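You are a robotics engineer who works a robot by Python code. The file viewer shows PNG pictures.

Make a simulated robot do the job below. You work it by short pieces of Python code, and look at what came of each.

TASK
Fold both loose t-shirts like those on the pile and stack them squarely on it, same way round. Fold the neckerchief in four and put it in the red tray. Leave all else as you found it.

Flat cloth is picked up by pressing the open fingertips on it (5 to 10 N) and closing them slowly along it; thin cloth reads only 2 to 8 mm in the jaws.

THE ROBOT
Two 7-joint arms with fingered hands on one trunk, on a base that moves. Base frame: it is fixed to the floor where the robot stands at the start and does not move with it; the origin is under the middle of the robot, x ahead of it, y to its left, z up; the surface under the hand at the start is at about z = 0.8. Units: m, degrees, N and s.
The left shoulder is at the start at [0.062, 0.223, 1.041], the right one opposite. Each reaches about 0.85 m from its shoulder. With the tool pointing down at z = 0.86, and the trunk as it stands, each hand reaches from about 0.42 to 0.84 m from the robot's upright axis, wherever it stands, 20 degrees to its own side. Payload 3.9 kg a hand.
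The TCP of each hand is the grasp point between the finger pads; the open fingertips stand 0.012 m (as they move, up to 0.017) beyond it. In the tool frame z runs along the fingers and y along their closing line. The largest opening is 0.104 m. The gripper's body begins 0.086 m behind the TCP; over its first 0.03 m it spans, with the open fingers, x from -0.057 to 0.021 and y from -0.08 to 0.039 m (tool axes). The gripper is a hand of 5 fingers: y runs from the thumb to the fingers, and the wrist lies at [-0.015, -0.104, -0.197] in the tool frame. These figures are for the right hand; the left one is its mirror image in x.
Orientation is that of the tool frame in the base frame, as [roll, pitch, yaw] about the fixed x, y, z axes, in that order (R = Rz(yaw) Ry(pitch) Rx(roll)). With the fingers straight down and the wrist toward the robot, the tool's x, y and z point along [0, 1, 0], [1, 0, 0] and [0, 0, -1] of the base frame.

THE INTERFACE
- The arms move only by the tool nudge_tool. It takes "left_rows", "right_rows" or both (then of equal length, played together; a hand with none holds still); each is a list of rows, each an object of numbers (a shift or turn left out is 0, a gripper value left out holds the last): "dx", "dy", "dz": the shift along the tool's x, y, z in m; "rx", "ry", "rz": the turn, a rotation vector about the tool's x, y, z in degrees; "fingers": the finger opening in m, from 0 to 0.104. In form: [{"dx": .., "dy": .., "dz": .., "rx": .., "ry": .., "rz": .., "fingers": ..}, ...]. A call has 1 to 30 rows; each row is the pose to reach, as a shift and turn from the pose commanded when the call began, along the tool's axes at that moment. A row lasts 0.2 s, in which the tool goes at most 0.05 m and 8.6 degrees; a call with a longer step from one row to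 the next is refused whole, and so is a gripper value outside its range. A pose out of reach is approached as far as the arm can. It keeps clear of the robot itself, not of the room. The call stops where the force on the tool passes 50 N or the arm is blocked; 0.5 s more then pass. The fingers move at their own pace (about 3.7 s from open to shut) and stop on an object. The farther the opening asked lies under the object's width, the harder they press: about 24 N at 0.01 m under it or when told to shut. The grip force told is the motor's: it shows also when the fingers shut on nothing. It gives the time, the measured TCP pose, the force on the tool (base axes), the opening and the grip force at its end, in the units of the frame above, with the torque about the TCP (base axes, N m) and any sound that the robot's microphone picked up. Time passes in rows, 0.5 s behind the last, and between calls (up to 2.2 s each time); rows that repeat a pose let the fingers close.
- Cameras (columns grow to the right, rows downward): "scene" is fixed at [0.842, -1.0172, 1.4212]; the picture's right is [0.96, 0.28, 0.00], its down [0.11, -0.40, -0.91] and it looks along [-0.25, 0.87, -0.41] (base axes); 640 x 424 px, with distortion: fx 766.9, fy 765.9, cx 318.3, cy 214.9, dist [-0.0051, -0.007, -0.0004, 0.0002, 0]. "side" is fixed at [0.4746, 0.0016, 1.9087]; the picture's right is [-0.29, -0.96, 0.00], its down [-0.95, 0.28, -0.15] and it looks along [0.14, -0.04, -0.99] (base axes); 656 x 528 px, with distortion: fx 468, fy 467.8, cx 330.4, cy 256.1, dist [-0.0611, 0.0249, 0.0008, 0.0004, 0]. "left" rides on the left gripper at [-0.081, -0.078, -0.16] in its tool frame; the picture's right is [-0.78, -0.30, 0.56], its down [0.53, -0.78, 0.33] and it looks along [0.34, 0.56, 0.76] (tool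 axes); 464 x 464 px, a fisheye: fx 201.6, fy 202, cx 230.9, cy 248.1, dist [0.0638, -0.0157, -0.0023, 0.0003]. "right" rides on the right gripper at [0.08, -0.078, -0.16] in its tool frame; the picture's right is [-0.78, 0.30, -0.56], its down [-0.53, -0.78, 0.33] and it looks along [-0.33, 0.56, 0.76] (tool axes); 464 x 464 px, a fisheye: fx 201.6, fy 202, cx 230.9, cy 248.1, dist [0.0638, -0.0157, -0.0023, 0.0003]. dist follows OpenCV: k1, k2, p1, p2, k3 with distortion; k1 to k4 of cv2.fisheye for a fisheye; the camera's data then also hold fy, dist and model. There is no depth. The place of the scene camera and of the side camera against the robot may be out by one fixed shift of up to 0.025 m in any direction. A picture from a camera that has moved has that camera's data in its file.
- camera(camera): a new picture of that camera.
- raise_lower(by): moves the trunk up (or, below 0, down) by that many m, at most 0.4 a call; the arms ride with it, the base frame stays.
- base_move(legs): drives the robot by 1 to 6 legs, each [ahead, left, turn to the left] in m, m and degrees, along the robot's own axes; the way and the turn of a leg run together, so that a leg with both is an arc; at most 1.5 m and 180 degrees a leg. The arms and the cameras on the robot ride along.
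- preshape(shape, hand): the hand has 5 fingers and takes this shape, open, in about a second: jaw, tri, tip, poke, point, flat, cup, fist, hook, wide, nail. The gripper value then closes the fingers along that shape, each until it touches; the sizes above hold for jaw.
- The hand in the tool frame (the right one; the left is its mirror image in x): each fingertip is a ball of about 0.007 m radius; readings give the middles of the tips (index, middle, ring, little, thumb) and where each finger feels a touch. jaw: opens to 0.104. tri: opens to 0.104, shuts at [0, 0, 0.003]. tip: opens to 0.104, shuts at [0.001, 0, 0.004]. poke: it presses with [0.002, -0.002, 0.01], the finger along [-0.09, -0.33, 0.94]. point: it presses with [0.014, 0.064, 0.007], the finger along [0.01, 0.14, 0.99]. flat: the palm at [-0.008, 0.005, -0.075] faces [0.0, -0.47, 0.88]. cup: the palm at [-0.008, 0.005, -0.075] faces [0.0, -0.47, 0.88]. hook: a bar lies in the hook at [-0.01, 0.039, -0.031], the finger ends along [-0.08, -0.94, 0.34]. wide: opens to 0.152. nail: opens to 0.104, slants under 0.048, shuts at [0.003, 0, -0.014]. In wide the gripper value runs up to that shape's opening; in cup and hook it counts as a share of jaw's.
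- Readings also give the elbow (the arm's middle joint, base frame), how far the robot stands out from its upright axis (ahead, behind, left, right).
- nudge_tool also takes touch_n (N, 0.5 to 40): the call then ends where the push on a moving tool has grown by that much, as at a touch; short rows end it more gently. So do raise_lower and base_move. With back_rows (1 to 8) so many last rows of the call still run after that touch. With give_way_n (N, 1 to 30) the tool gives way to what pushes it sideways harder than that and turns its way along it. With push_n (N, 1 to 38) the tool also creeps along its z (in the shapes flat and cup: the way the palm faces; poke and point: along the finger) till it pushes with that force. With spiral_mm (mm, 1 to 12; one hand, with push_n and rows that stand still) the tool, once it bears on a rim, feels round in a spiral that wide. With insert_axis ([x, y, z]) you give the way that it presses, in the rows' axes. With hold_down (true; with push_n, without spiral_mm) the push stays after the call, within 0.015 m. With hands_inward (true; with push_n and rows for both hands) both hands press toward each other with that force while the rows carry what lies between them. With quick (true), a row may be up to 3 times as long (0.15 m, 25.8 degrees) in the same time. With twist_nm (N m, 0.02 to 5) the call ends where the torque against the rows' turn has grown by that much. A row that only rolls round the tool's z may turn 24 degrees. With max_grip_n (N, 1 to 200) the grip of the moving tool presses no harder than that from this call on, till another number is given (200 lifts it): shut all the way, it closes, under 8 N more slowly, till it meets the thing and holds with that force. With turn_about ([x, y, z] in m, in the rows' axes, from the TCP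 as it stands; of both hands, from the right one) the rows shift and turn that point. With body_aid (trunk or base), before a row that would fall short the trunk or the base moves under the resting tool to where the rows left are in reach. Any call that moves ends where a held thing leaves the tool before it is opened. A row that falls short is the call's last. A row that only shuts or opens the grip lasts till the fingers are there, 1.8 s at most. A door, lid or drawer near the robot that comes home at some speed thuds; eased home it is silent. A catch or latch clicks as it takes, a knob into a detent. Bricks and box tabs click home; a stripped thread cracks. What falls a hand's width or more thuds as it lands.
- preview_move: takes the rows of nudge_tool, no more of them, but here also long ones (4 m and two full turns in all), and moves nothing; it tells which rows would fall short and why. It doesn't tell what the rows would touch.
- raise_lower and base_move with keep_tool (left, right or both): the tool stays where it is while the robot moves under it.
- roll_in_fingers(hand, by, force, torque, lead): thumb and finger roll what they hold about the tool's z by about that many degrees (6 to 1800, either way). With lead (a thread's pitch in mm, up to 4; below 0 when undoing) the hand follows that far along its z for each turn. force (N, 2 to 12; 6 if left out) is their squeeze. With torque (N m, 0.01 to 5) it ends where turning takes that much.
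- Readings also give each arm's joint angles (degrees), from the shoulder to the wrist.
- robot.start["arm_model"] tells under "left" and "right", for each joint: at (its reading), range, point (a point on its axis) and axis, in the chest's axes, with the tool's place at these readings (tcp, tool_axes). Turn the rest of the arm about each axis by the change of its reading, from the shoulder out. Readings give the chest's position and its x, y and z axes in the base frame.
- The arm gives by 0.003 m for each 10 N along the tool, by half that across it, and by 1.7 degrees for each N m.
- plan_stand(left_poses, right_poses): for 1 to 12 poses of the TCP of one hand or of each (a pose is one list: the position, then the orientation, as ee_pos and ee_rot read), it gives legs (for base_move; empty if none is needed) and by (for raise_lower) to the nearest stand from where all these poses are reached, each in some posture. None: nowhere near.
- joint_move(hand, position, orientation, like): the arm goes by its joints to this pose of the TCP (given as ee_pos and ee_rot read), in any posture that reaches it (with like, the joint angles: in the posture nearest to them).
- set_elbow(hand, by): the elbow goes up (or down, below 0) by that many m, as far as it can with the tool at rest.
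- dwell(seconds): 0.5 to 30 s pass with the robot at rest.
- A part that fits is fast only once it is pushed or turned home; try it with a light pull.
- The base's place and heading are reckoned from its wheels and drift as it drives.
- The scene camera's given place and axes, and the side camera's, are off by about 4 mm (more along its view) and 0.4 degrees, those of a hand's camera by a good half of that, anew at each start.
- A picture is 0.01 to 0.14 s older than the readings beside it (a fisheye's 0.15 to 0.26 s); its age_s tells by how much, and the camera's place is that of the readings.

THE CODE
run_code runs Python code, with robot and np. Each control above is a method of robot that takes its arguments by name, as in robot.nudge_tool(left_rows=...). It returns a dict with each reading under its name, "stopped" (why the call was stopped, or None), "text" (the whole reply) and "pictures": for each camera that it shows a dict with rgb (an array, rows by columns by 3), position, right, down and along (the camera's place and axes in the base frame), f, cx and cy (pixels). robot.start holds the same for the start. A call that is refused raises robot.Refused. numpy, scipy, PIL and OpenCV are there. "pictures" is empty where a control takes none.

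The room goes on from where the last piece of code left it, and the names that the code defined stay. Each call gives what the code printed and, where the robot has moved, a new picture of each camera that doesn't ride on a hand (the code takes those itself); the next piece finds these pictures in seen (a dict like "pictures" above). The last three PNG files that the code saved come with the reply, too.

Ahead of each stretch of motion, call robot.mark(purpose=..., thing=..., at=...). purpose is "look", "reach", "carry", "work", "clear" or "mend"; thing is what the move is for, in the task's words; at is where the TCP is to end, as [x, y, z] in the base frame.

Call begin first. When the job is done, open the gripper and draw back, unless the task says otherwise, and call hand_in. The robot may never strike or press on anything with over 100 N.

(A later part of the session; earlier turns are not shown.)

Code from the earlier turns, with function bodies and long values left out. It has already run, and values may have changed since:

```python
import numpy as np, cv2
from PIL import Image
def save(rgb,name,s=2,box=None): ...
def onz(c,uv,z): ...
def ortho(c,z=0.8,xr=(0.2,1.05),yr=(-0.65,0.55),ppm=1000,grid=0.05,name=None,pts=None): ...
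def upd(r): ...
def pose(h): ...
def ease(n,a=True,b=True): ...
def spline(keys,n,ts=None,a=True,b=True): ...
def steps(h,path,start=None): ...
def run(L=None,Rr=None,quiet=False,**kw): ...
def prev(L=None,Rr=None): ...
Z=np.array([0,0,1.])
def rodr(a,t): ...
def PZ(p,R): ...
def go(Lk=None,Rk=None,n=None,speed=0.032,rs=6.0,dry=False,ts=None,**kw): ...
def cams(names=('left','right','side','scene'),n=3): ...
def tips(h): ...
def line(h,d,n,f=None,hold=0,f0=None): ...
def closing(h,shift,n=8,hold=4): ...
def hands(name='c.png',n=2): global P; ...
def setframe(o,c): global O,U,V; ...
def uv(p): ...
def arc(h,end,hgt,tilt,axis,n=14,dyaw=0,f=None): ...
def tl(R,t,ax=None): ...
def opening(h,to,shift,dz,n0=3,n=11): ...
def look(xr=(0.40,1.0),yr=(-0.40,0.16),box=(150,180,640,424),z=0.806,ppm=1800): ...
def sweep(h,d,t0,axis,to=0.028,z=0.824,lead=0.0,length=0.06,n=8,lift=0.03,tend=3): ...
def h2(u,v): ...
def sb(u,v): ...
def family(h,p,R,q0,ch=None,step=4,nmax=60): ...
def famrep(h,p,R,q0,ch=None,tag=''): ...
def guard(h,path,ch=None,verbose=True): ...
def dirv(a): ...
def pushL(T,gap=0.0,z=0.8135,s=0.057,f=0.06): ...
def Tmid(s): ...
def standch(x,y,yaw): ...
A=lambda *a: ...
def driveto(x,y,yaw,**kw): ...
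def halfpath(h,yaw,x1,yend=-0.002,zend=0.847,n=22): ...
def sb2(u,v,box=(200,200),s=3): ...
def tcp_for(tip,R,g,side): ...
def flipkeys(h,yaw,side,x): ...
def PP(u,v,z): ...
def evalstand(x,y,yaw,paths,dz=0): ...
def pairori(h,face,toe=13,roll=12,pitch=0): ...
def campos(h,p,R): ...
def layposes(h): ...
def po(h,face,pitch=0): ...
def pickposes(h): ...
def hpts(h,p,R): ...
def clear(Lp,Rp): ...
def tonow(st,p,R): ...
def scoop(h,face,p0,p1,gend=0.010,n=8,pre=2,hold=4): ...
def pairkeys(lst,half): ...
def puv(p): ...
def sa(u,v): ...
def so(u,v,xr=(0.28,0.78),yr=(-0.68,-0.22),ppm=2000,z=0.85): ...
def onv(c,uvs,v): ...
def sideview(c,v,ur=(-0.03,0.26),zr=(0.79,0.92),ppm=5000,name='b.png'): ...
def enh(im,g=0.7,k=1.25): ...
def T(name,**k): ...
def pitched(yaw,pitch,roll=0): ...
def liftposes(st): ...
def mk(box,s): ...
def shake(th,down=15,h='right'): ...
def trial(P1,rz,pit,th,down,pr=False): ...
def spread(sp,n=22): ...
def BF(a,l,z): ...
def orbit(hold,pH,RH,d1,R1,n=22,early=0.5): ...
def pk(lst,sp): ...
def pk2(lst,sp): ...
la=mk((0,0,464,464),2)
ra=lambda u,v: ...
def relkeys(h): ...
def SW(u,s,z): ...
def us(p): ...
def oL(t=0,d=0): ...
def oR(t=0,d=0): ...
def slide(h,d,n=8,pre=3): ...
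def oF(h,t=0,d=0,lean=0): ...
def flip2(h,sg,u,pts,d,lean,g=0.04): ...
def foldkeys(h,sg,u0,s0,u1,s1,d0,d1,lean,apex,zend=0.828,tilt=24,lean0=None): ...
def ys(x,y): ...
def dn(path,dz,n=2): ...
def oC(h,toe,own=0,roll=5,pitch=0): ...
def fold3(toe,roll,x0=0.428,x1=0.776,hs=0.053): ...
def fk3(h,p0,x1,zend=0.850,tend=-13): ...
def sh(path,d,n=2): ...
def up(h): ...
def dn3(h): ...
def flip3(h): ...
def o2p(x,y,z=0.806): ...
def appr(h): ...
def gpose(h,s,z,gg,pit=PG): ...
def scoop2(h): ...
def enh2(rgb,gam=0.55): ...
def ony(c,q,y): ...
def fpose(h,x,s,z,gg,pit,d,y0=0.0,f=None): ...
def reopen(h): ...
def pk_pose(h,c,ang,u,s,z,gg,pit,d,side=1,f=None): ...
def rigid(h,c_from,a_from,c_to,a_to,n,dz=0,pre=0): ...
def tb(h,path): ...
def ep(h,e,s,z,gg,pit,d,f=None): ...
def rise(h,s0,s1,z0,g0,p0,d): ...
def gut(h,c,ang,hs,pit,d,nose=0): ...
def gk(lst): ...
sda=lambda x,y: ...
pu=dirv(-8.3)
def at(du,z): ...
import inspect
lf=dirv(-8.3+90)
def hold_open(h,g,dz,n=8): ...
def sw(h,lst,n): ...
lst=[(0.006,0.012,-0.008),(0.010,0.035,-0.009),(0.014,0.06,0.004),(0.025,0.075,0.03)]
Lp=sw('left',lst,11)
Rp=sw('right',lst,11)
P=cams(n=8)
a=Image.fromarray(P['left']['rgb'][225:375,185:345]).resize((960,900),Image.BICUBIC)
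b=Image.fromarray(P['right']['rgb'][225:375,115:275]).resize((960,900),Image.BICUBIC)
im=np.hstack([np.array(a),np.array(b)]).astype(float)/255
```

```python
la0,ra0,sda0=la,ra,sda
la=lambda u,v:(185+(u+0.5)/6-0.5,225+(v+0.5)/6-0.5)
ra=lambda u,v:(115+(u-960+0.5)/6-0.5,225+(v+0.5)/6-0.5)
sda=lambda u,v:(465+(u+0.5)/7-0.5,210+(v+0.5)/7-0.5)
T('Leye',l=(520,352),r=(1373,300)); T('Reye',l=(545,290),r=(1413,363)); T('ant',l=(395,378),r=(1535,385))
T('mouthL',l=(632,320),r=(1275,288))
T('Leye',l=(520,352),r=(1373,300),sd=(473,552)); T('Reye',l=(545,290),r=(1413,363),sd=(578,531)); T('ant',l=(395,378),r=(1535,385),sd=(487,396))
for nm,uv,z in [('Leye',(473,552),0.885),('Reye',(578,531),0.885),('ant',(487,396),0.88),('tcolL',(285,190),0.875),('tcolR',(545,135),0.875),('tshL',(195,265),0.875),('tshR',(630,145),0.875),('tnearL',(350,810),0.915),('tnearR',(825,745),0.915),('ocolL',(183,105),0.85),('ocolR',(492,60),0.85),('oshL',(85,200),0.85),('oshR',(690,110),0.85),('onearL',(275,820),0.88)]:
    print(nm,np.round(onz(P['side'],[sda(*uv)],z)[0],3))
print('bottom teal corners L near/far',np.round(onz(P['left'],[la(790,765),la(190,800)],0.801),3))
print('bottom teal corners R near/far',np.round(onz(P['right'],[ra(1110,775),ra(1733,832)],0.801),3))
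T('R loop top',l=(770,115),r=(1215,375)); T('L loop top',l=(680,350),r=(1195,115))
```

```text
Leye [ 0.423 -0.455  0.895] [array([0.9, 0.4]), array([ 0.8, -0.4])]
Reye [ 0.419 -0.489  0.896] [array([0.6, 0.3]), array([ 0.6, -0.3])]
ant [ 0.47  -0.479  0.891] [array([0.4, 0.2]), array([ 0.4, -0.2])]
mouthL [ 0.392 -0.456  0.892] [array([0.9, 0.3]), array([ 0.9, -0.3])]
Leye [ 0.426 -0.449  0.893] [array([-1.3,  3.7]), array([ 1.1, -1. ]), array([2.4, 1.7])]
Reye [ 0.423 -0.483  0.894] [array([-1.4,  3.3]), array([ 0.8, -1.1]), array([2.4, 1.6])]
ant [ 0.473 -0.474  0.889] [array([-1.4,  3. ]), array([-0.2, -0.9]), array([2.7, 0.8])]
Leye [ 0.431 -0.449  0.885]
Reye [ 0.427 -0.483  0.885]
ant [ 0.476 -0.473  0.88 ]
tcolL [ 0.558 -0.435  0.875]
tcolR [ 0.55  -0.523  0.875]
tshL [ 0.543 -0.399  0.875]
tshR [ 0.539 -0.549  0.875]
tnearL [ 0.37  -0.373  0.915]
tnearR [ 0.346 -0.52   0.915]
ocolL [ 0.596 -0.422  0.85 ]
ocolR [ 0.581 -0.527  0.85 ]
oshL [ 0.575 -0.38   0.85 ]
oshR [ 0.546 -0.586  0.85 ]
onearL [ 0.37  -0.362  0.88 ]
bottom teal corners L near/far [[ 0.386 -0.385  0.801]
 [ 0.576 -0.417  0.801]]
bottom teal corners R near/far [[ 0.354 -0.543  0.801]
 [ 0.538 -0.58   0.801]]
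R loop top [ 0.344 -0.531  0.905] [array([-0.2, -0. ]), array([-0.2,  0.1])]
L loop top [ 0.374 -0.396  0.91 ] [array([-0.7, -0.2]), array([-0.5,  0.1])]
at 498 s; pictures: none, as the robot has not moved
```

```python
la,ra,sda=la0,ra0,sda0
cS=A(0.503,-0.478,0)
def pp(h,c,z,s=0.055,pit=28,d=16,g=0.0,ang=-7):
    sg=1 if h=='left' else -1
    R=pitched(ang-sg*(90-d),pit)
    tip=np.asarray(c)*[1,1,0]+dirv(ang+90)*sg*s+Z*z
    return (tcp_for(tip,R,g,-1),R,g)
ks={h:[pp(h,cS-pu*0.02,0.945,s=0.075,pit=34),pp(h,cS,0.91,s=0.057),pp(h,cS,0.880)] for h in('left','right')}
Lp=spline([(*pose('left'),None)]+ks['left'],13); Rp=spline([(*pose('right'),None)]+ks['right'],13)
print(clear(Lp,Rp),steps('left',Lp),steps('right',Rp)); guard('left',Lp); guard('right',Rp); prev(Lp,Rp)
```

```text
[0.215 0.2   0.179 0.156 0.135 0.114 0.094 0.075 0.056 0.043 0.04  0.039
 0.038] [np.float64(0.01888222011820869), np.float64(2.619643452317327)] [np.float64(0.019144268191337414), np.float64(2.5096740145206398)]
left margins [ 98  60  93  46  26  58 101] elbow z>=0.99 wrist z>=1.01 err 0.000 end q [ 54  37 -54  83 111 -51 -60]
right margins [ 73  62  29  28 153  92  86] elbow z>=1.11 wrist z>=1.01 err 0.000 end q [  92   39 -115   91   -2   17   83]
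every row is in reach
left fingertips at the last pose, as now bent (base frame): [[0.508, -0.451, 0.894], [0.525, -0.448, 0.894], [0.542, -0.444, 0.898], [0.556, -0.438, 0.91], [0.507, -0.408, 0.873]]
right fingertips at the last pose, as now bent (base frame): [[0.501, -0.506, 0.894], [0.517, -0.512, 0.894], [0.532, -0.521, 0.898], [0.544, -0.529, 0.91], [0.49, -0.547, 0.873]]
at 498 s; pictures: scene, side
```

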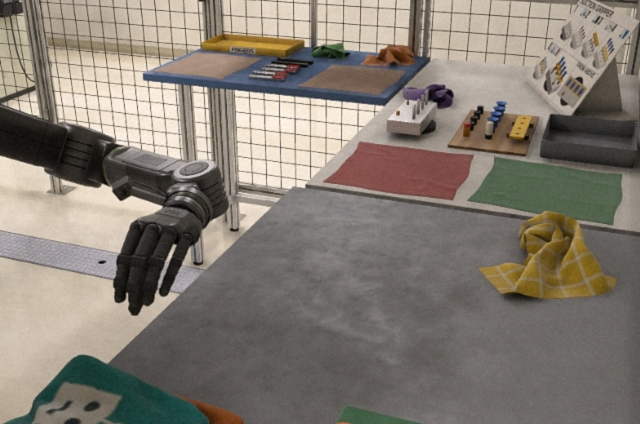

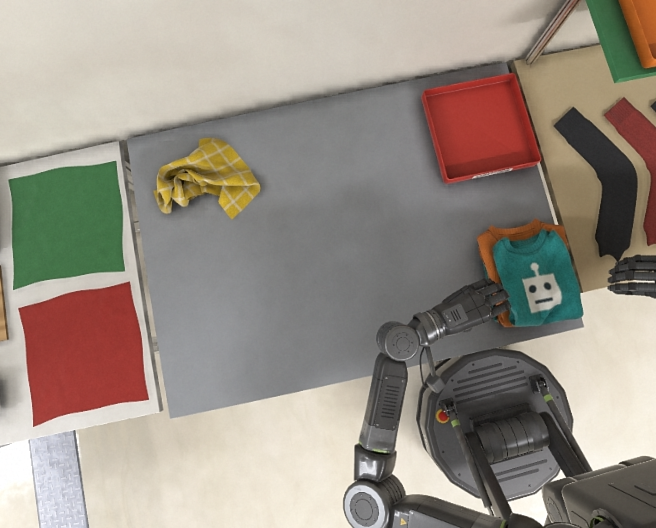

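```python
cS=A(0.495,-0.477,0)
ks={h:[pp(h,cS-pu*0.02,0.945,s=0.075,pit=33),pp(h,cS,0.91,s=0.057,pit=25),pp(h,cS,0.876,pit=24)] for h in('left','right')}
Lp=spline([(*pose('left'),None)]+ks['left'],13); Rp=spline([(*pose('right'),None)]+ks['right'],13)
Lp+=[Lp[-1]]*2; Rp+=[Rp[-1]]*2
print(clear(Lp,Rp).min())
robot.mark(purpose='reach',thing='teal t-shirt, to smooth it square on the pile',at=[float(x) for x in Lp[-1][0]])
r=run(Lp,Rp,max_grip_n=8)
print(tips('left'),tips('right')); print([l for l in r['text'].split('\n') if 'feel' in l or 'mean' in l])
look(xr=(0.25,0.70),yr=(-0.70,-0.25),box=(0,240,280,424),z=0.88,ppm=1800)
```

```text
0.031
left [ 0.5022 -0.4279  0.8831] [155.8, 0.3, 9.4] F [0.0, -0.1, 0.1] gap 0.0 grip 7.9 q [54.9, 38.7, -56.4, 87.1, 106.3, -50.5, -53.8]
right [ 0.49   -0.527   0.8822] [155.7, 0.0, 156.9] F [-0.3, -0.1, 0.5] gap 0.0 grip 8.0 q [96.5, 37.9, -120.9, 93.9, -2.2, 13.5, 85.8]
[[ 0.496  -0.4322  0.8804]
 [ 0.513  -0.4284  0.88  ]
 [ 0.53   -0.4236  0.8834]
 [ 0.5442 -0.4163  0.8944]
 [ 0.5024 -0.4229  0.8785]] [[ 0.4851 -0.5204  0.8795]
 [ 0.5016 -0.5275  0.8807]
 [ 0.5164 -0.5382  0.8819]
 [ 0.528  -0.5465  0.8944]
 [ 0.4901 -0.5296  0.8789]]
['left_mean force: [-0.14, -0.12, -0.01]', 'right_mean force: [-0.38, -0.26, 0.58]']
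at 502 s; pictures: scene, side, c.png, a.png, b.png
```

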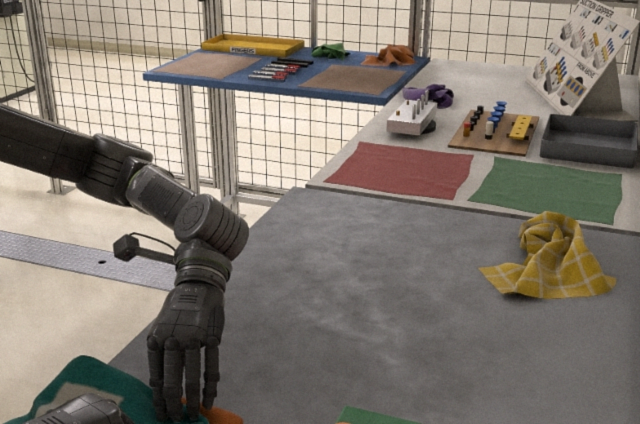

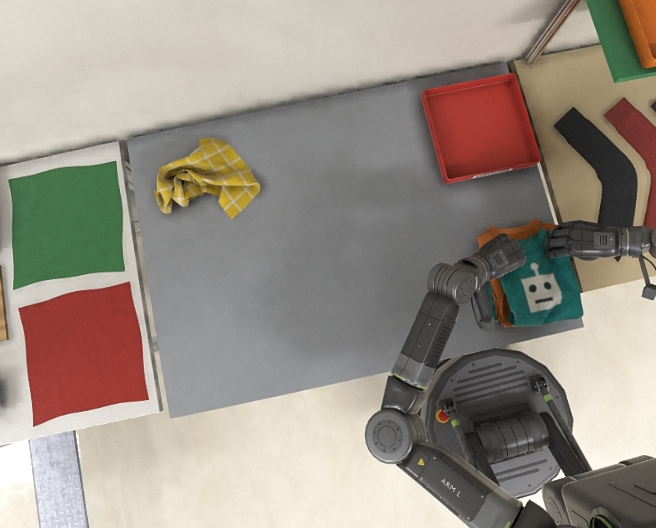

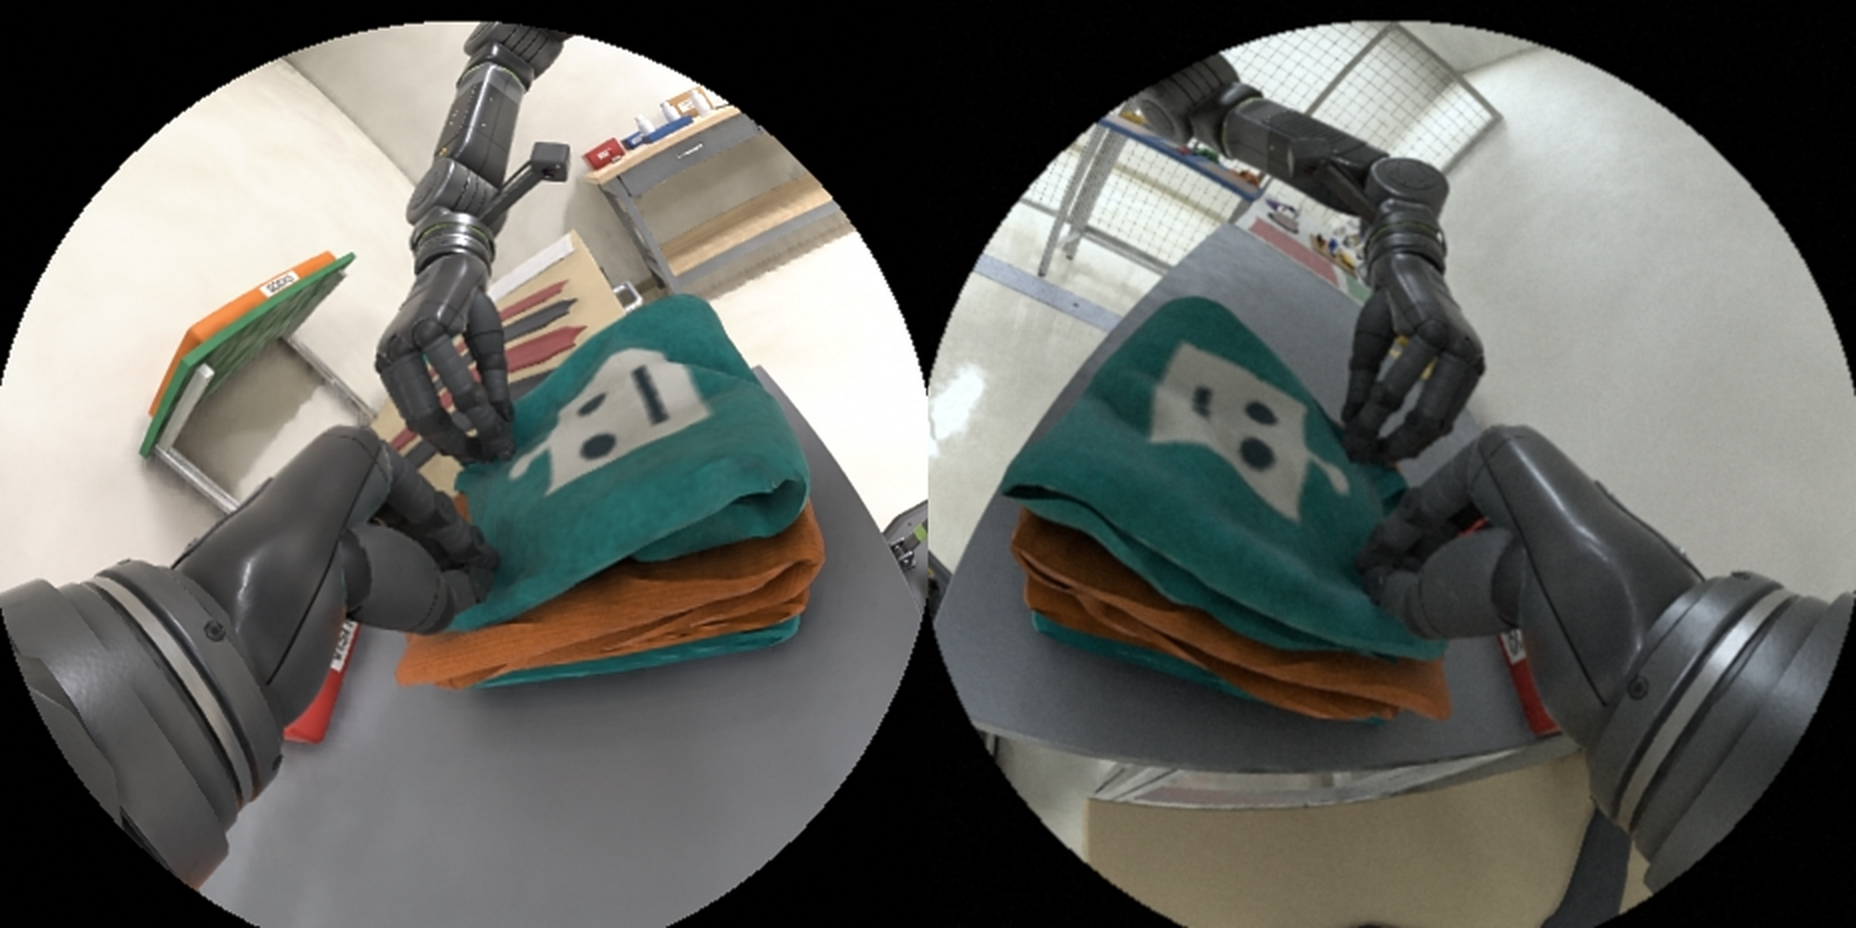

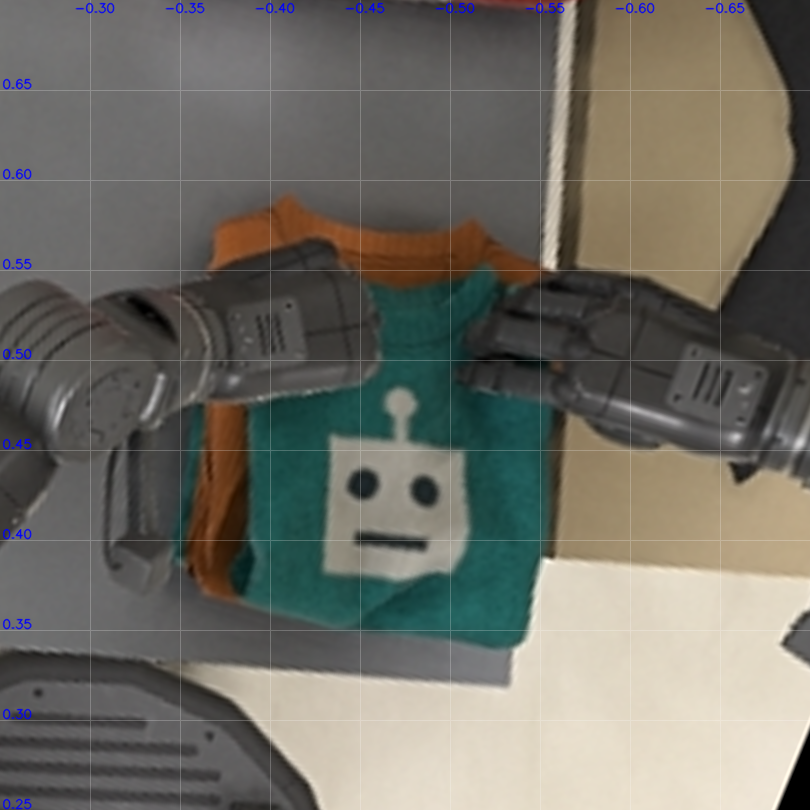

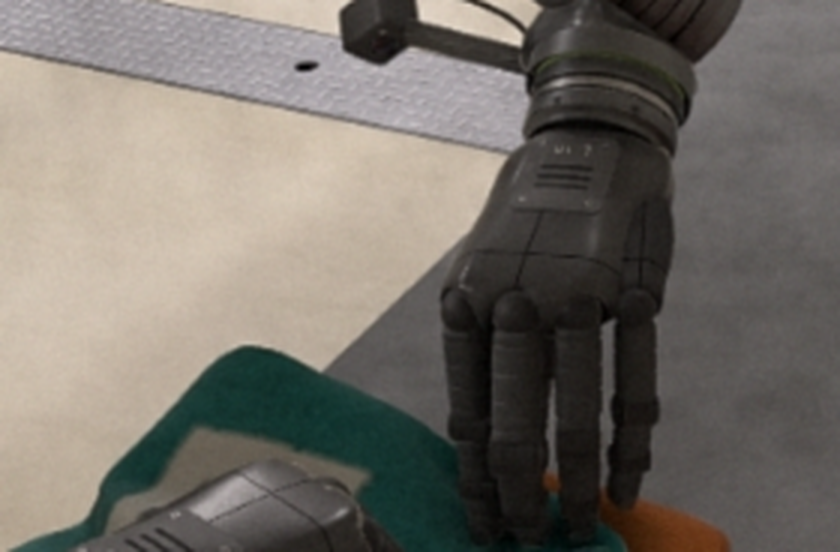

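```python
def stroke(h,d,dz,n=6):
    p,R=pose(h)
    return [(p+Z*dz*0.6,R,None),(p+Z*dz,R,None)]+[(p+Z*dz+d*min(s,1)-Z*0.002*min(s,1),R,None) for s in ease(n,True,True)]
Lp=stroke('left',dirv(-12)*0.022,-0.006); Rp=stroke('right',dirv(-14)*0.018,-0.002)
robot.mark(purpose='work',thing='smooth the teal t-shirt square on the pile',at=[float(x) for x in Lp[-1][0]])
r=run(Lp,Rp)
look(xr=(0.25,0.70),yr=(-0.70,-0.25),box=(0,240,280,424),z=0.88,ppm=1800)
```

```text
left [ 0.5243 -0.4319  0.8753] [155.8, 0.2, 9.4] F [-0.6, -0.2, 0.4] gap 0.0 grip 8.3 q [55.9, 35.0, -55.8, 80.1, 107.1, -52.5, -57.7]
right [ 0.5078 -0.5318  0.8785] [155.7, 0.0, 156.9] F [-0.7, 0.2, 0.5] gap 0.0 grip 7.7 q [95.4, 36.4, -120.1, 88.9, -2.0, 16.8, 85.5]
at 505 s; pictures: scene, side, c.png, a.png, b.png
```

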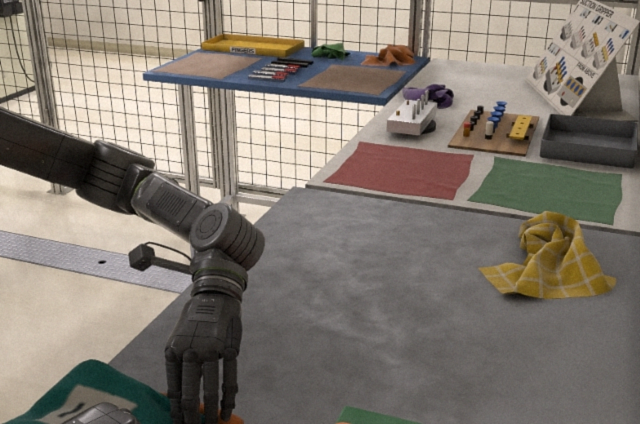

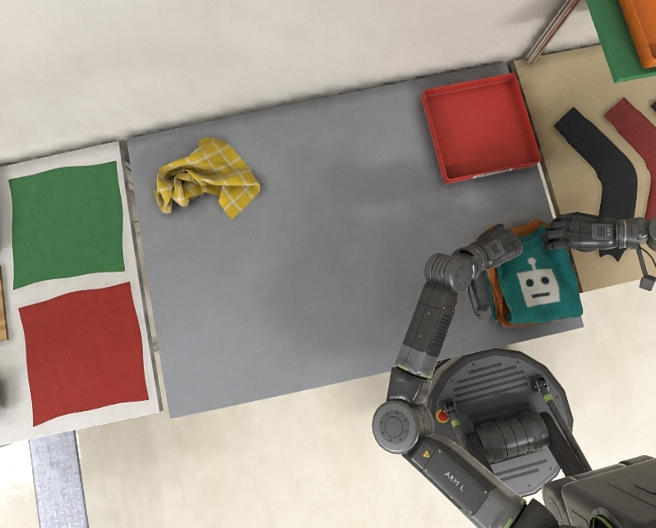

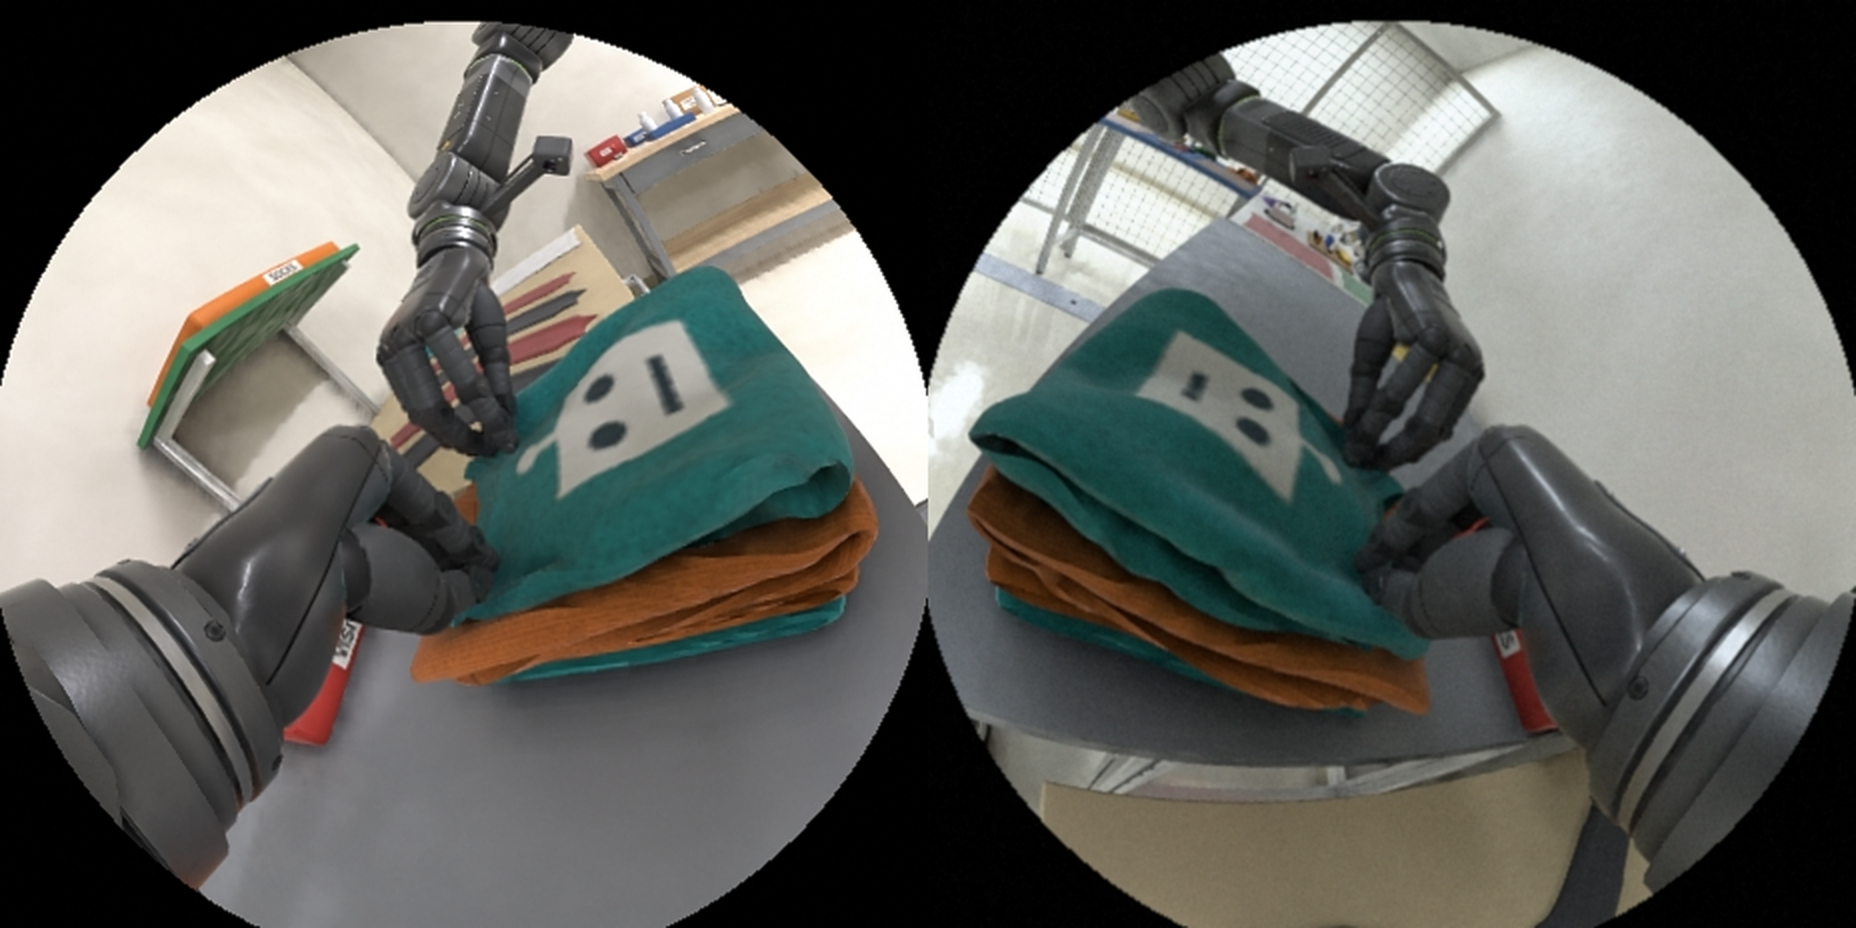

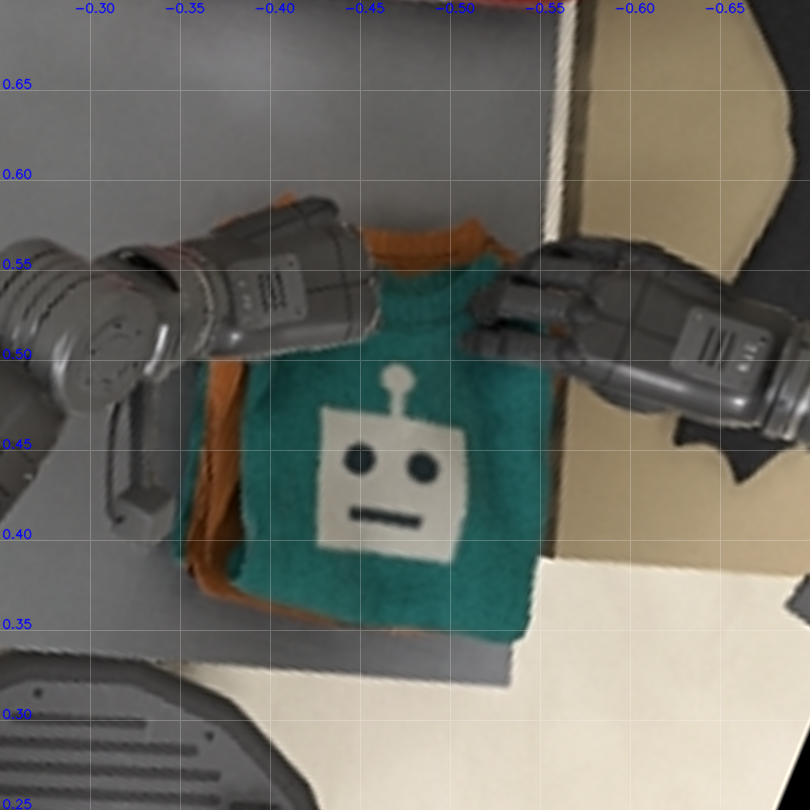

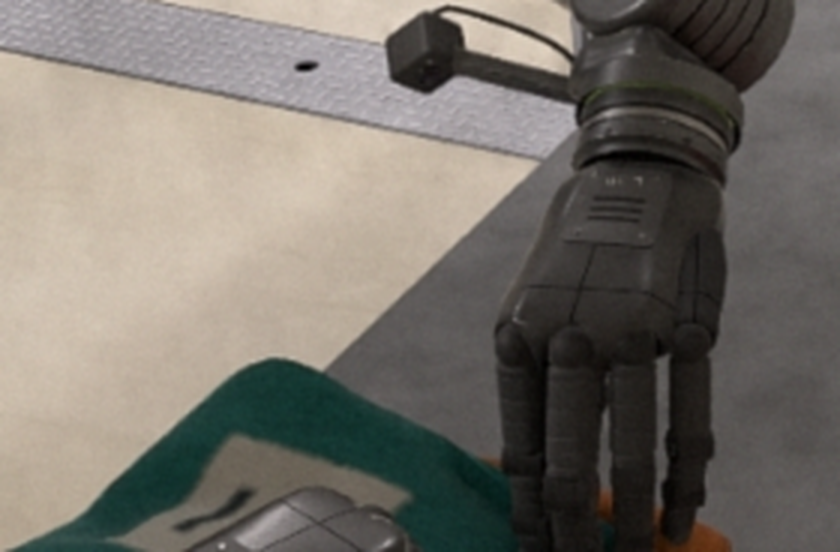

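```python
def fin(h,d):
    p,R=pose(h); sg=1 if h=='left' else -1
    a=[(p+d*min(s,1),R,None) for s in ease(4,True,True)]
    q=p+d
    b=spline([(q,R,None),(q+Z*0.025,R,None),(q+Z*0.06+lf*sg*0.03-pu*0.02,R,0.02),(q+Z*0.085+lf*sg*0.07-pu*0.06,R,0.03)],9)
    return a+b
Lp=fin('left',dirv(-12)*0.005); Rp=fin('right',dirv(-12)*0.010)
guard('left',Lp); guard('right',Rp); prev(Lp,Rp)
robot.mark(purpose='clear',thing='teal t-shirt on the pile',at=[float(x) for x in Lp[-1][0]])
r=run(Lp,Rp,max_grip_n=12)
look(xr=(0.25,0.70),yr=(-0.70,-0.25),box=(0,240,280,424),z=0.88,ppm=1800)
```

```text
left margins [110  57  91  48  51  57 113] elbow z>=1.00 wrist z>=1.01 err 0.000 end q [ 57  51 -50  96 113 -58 -51]
right margins [ 55  58  17  38 157  95  78] elbow z>=1.16 wrist z>=1.02 err 0.000 end q [ 115   51 -130  106   -7   19   94]
every row is in reach
left fingertips at the last pose, as now bent (base frame): [[0.474, -0.36, 0.957], [0.49, -0.356, 0.957], [0.508, -0.351, 0.96], [0.522, -0.344, 0.971], [0.48, -0.35, 0.956]]
right fingertips at the last pose, as now bent (base frame): [[0.444, -0.587, 0.961], [0.46, -0.594, 0.962], [0.474, -0.605, 0.964], [0.486, -0.613, 0.976], [0.448, -0.597, 0.96]]
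left [ 0.4802 -0.3555  0.9598] [155.8, 0.3, 9.4] F [-0.1, -0.3, -0.2] gap 0.0299 grip 0.0 q [57.1, 51.0, -49.9, 96.1, 113.1, -57.7, -50.5]
right [ 0.449  -0.5938  0.964 ] [155.6, 0.0, 156.9] F [-0.1, 0.0, 0.3] gap 0.0299 grip 0.1 q [116.0, 50.7, -131.6, 106.8, -4.4, 19.2, 92.5]
at 510 s; pictures: scene, side, c.png, a.png, b.png
```

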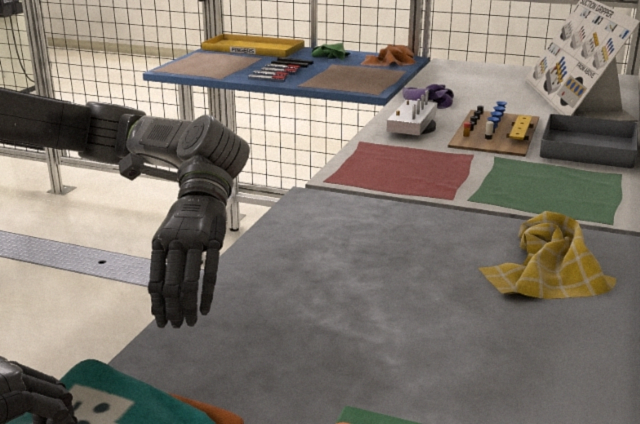

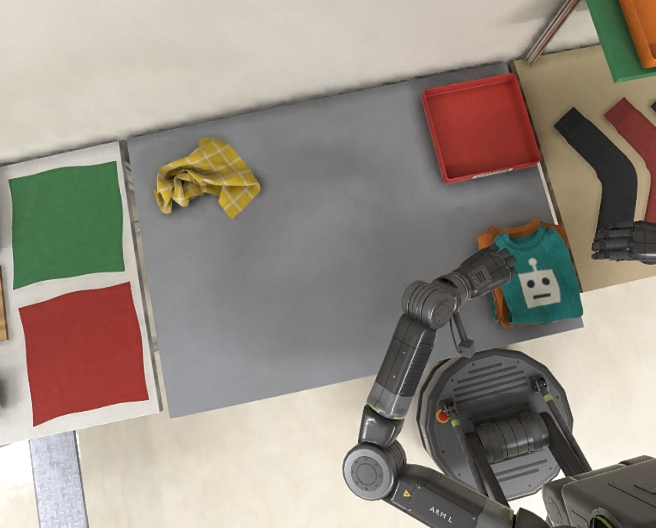

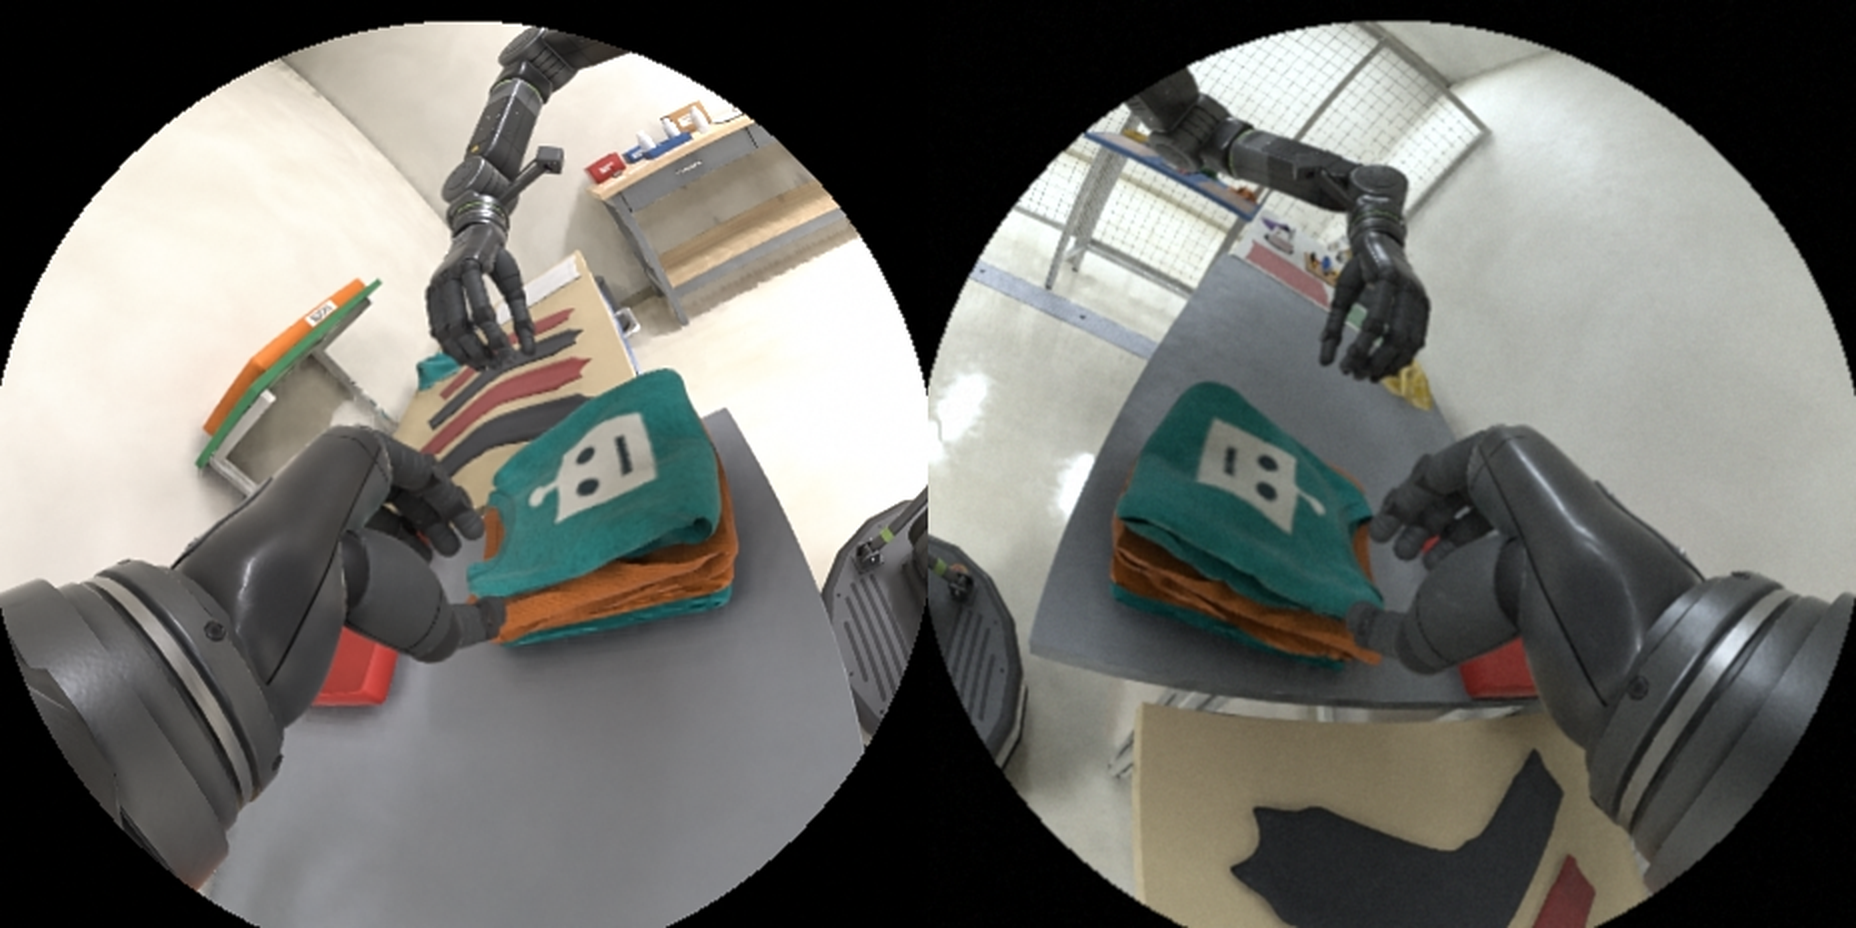

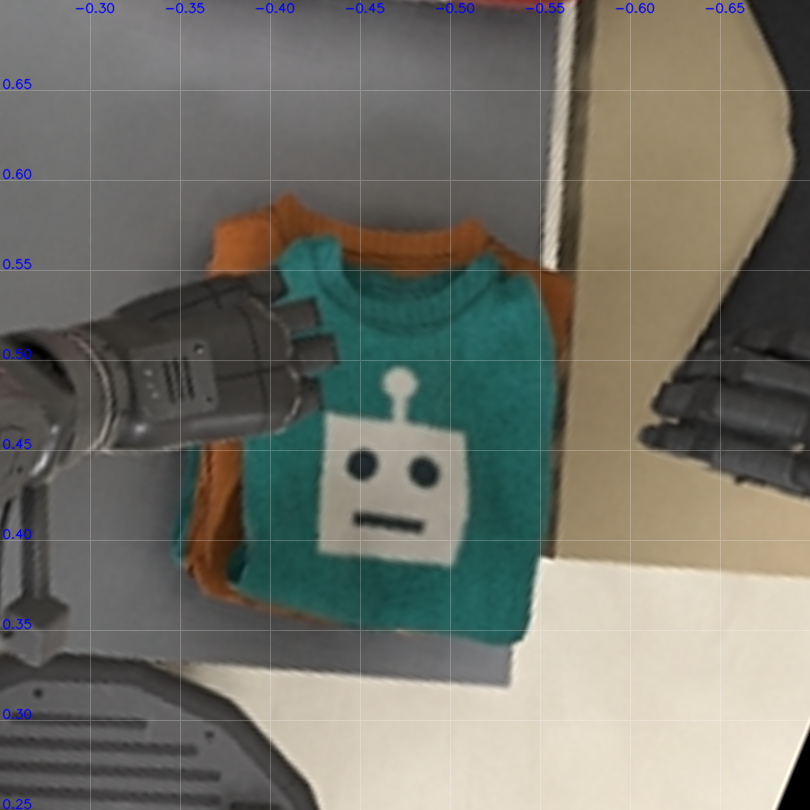

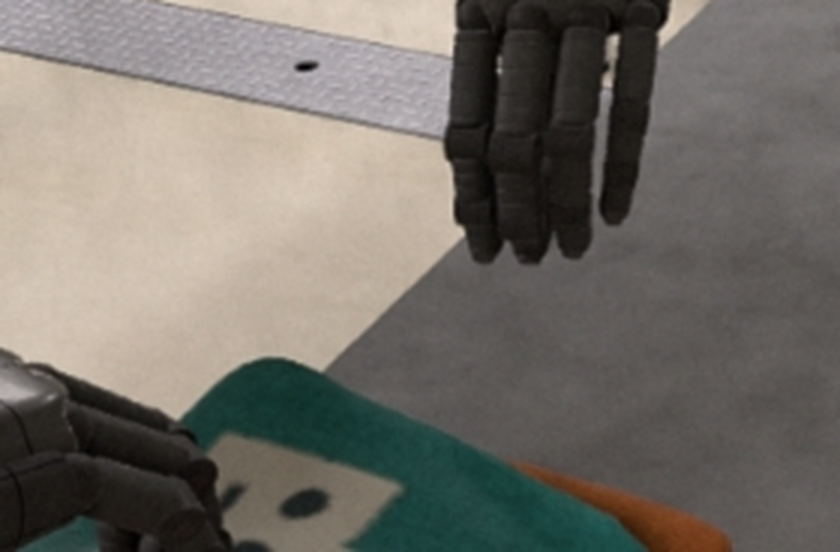

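```python
P=cams(n=8)
a=Image.fromarray(P['left']['rgb'][175:335,220:380]).resize((960,960),Image.BICUBIC)
b=Image.fromarray(P['right']['rgb'][180:340,80:240]).resize((960,960),Image.BICUBIC)
im=np.hstack([np.array(a),np.array(b)]).astype(float)/255
Image.fromarray((np.clip(im*1.3,0,1)**0.7*255).astype(np.uint8)).save('z.png')
ortho(P['side'],z=0.81,xr=(0.74,1.08),yr=(0.02,0.38),ppm=2800,grid=0.05,name='a.png')
save(P['scene']['rgb'],'b.png',8,(470,200,630,310))
```

```text
at 510 s; pictures: z.png, a.png, b.png
```

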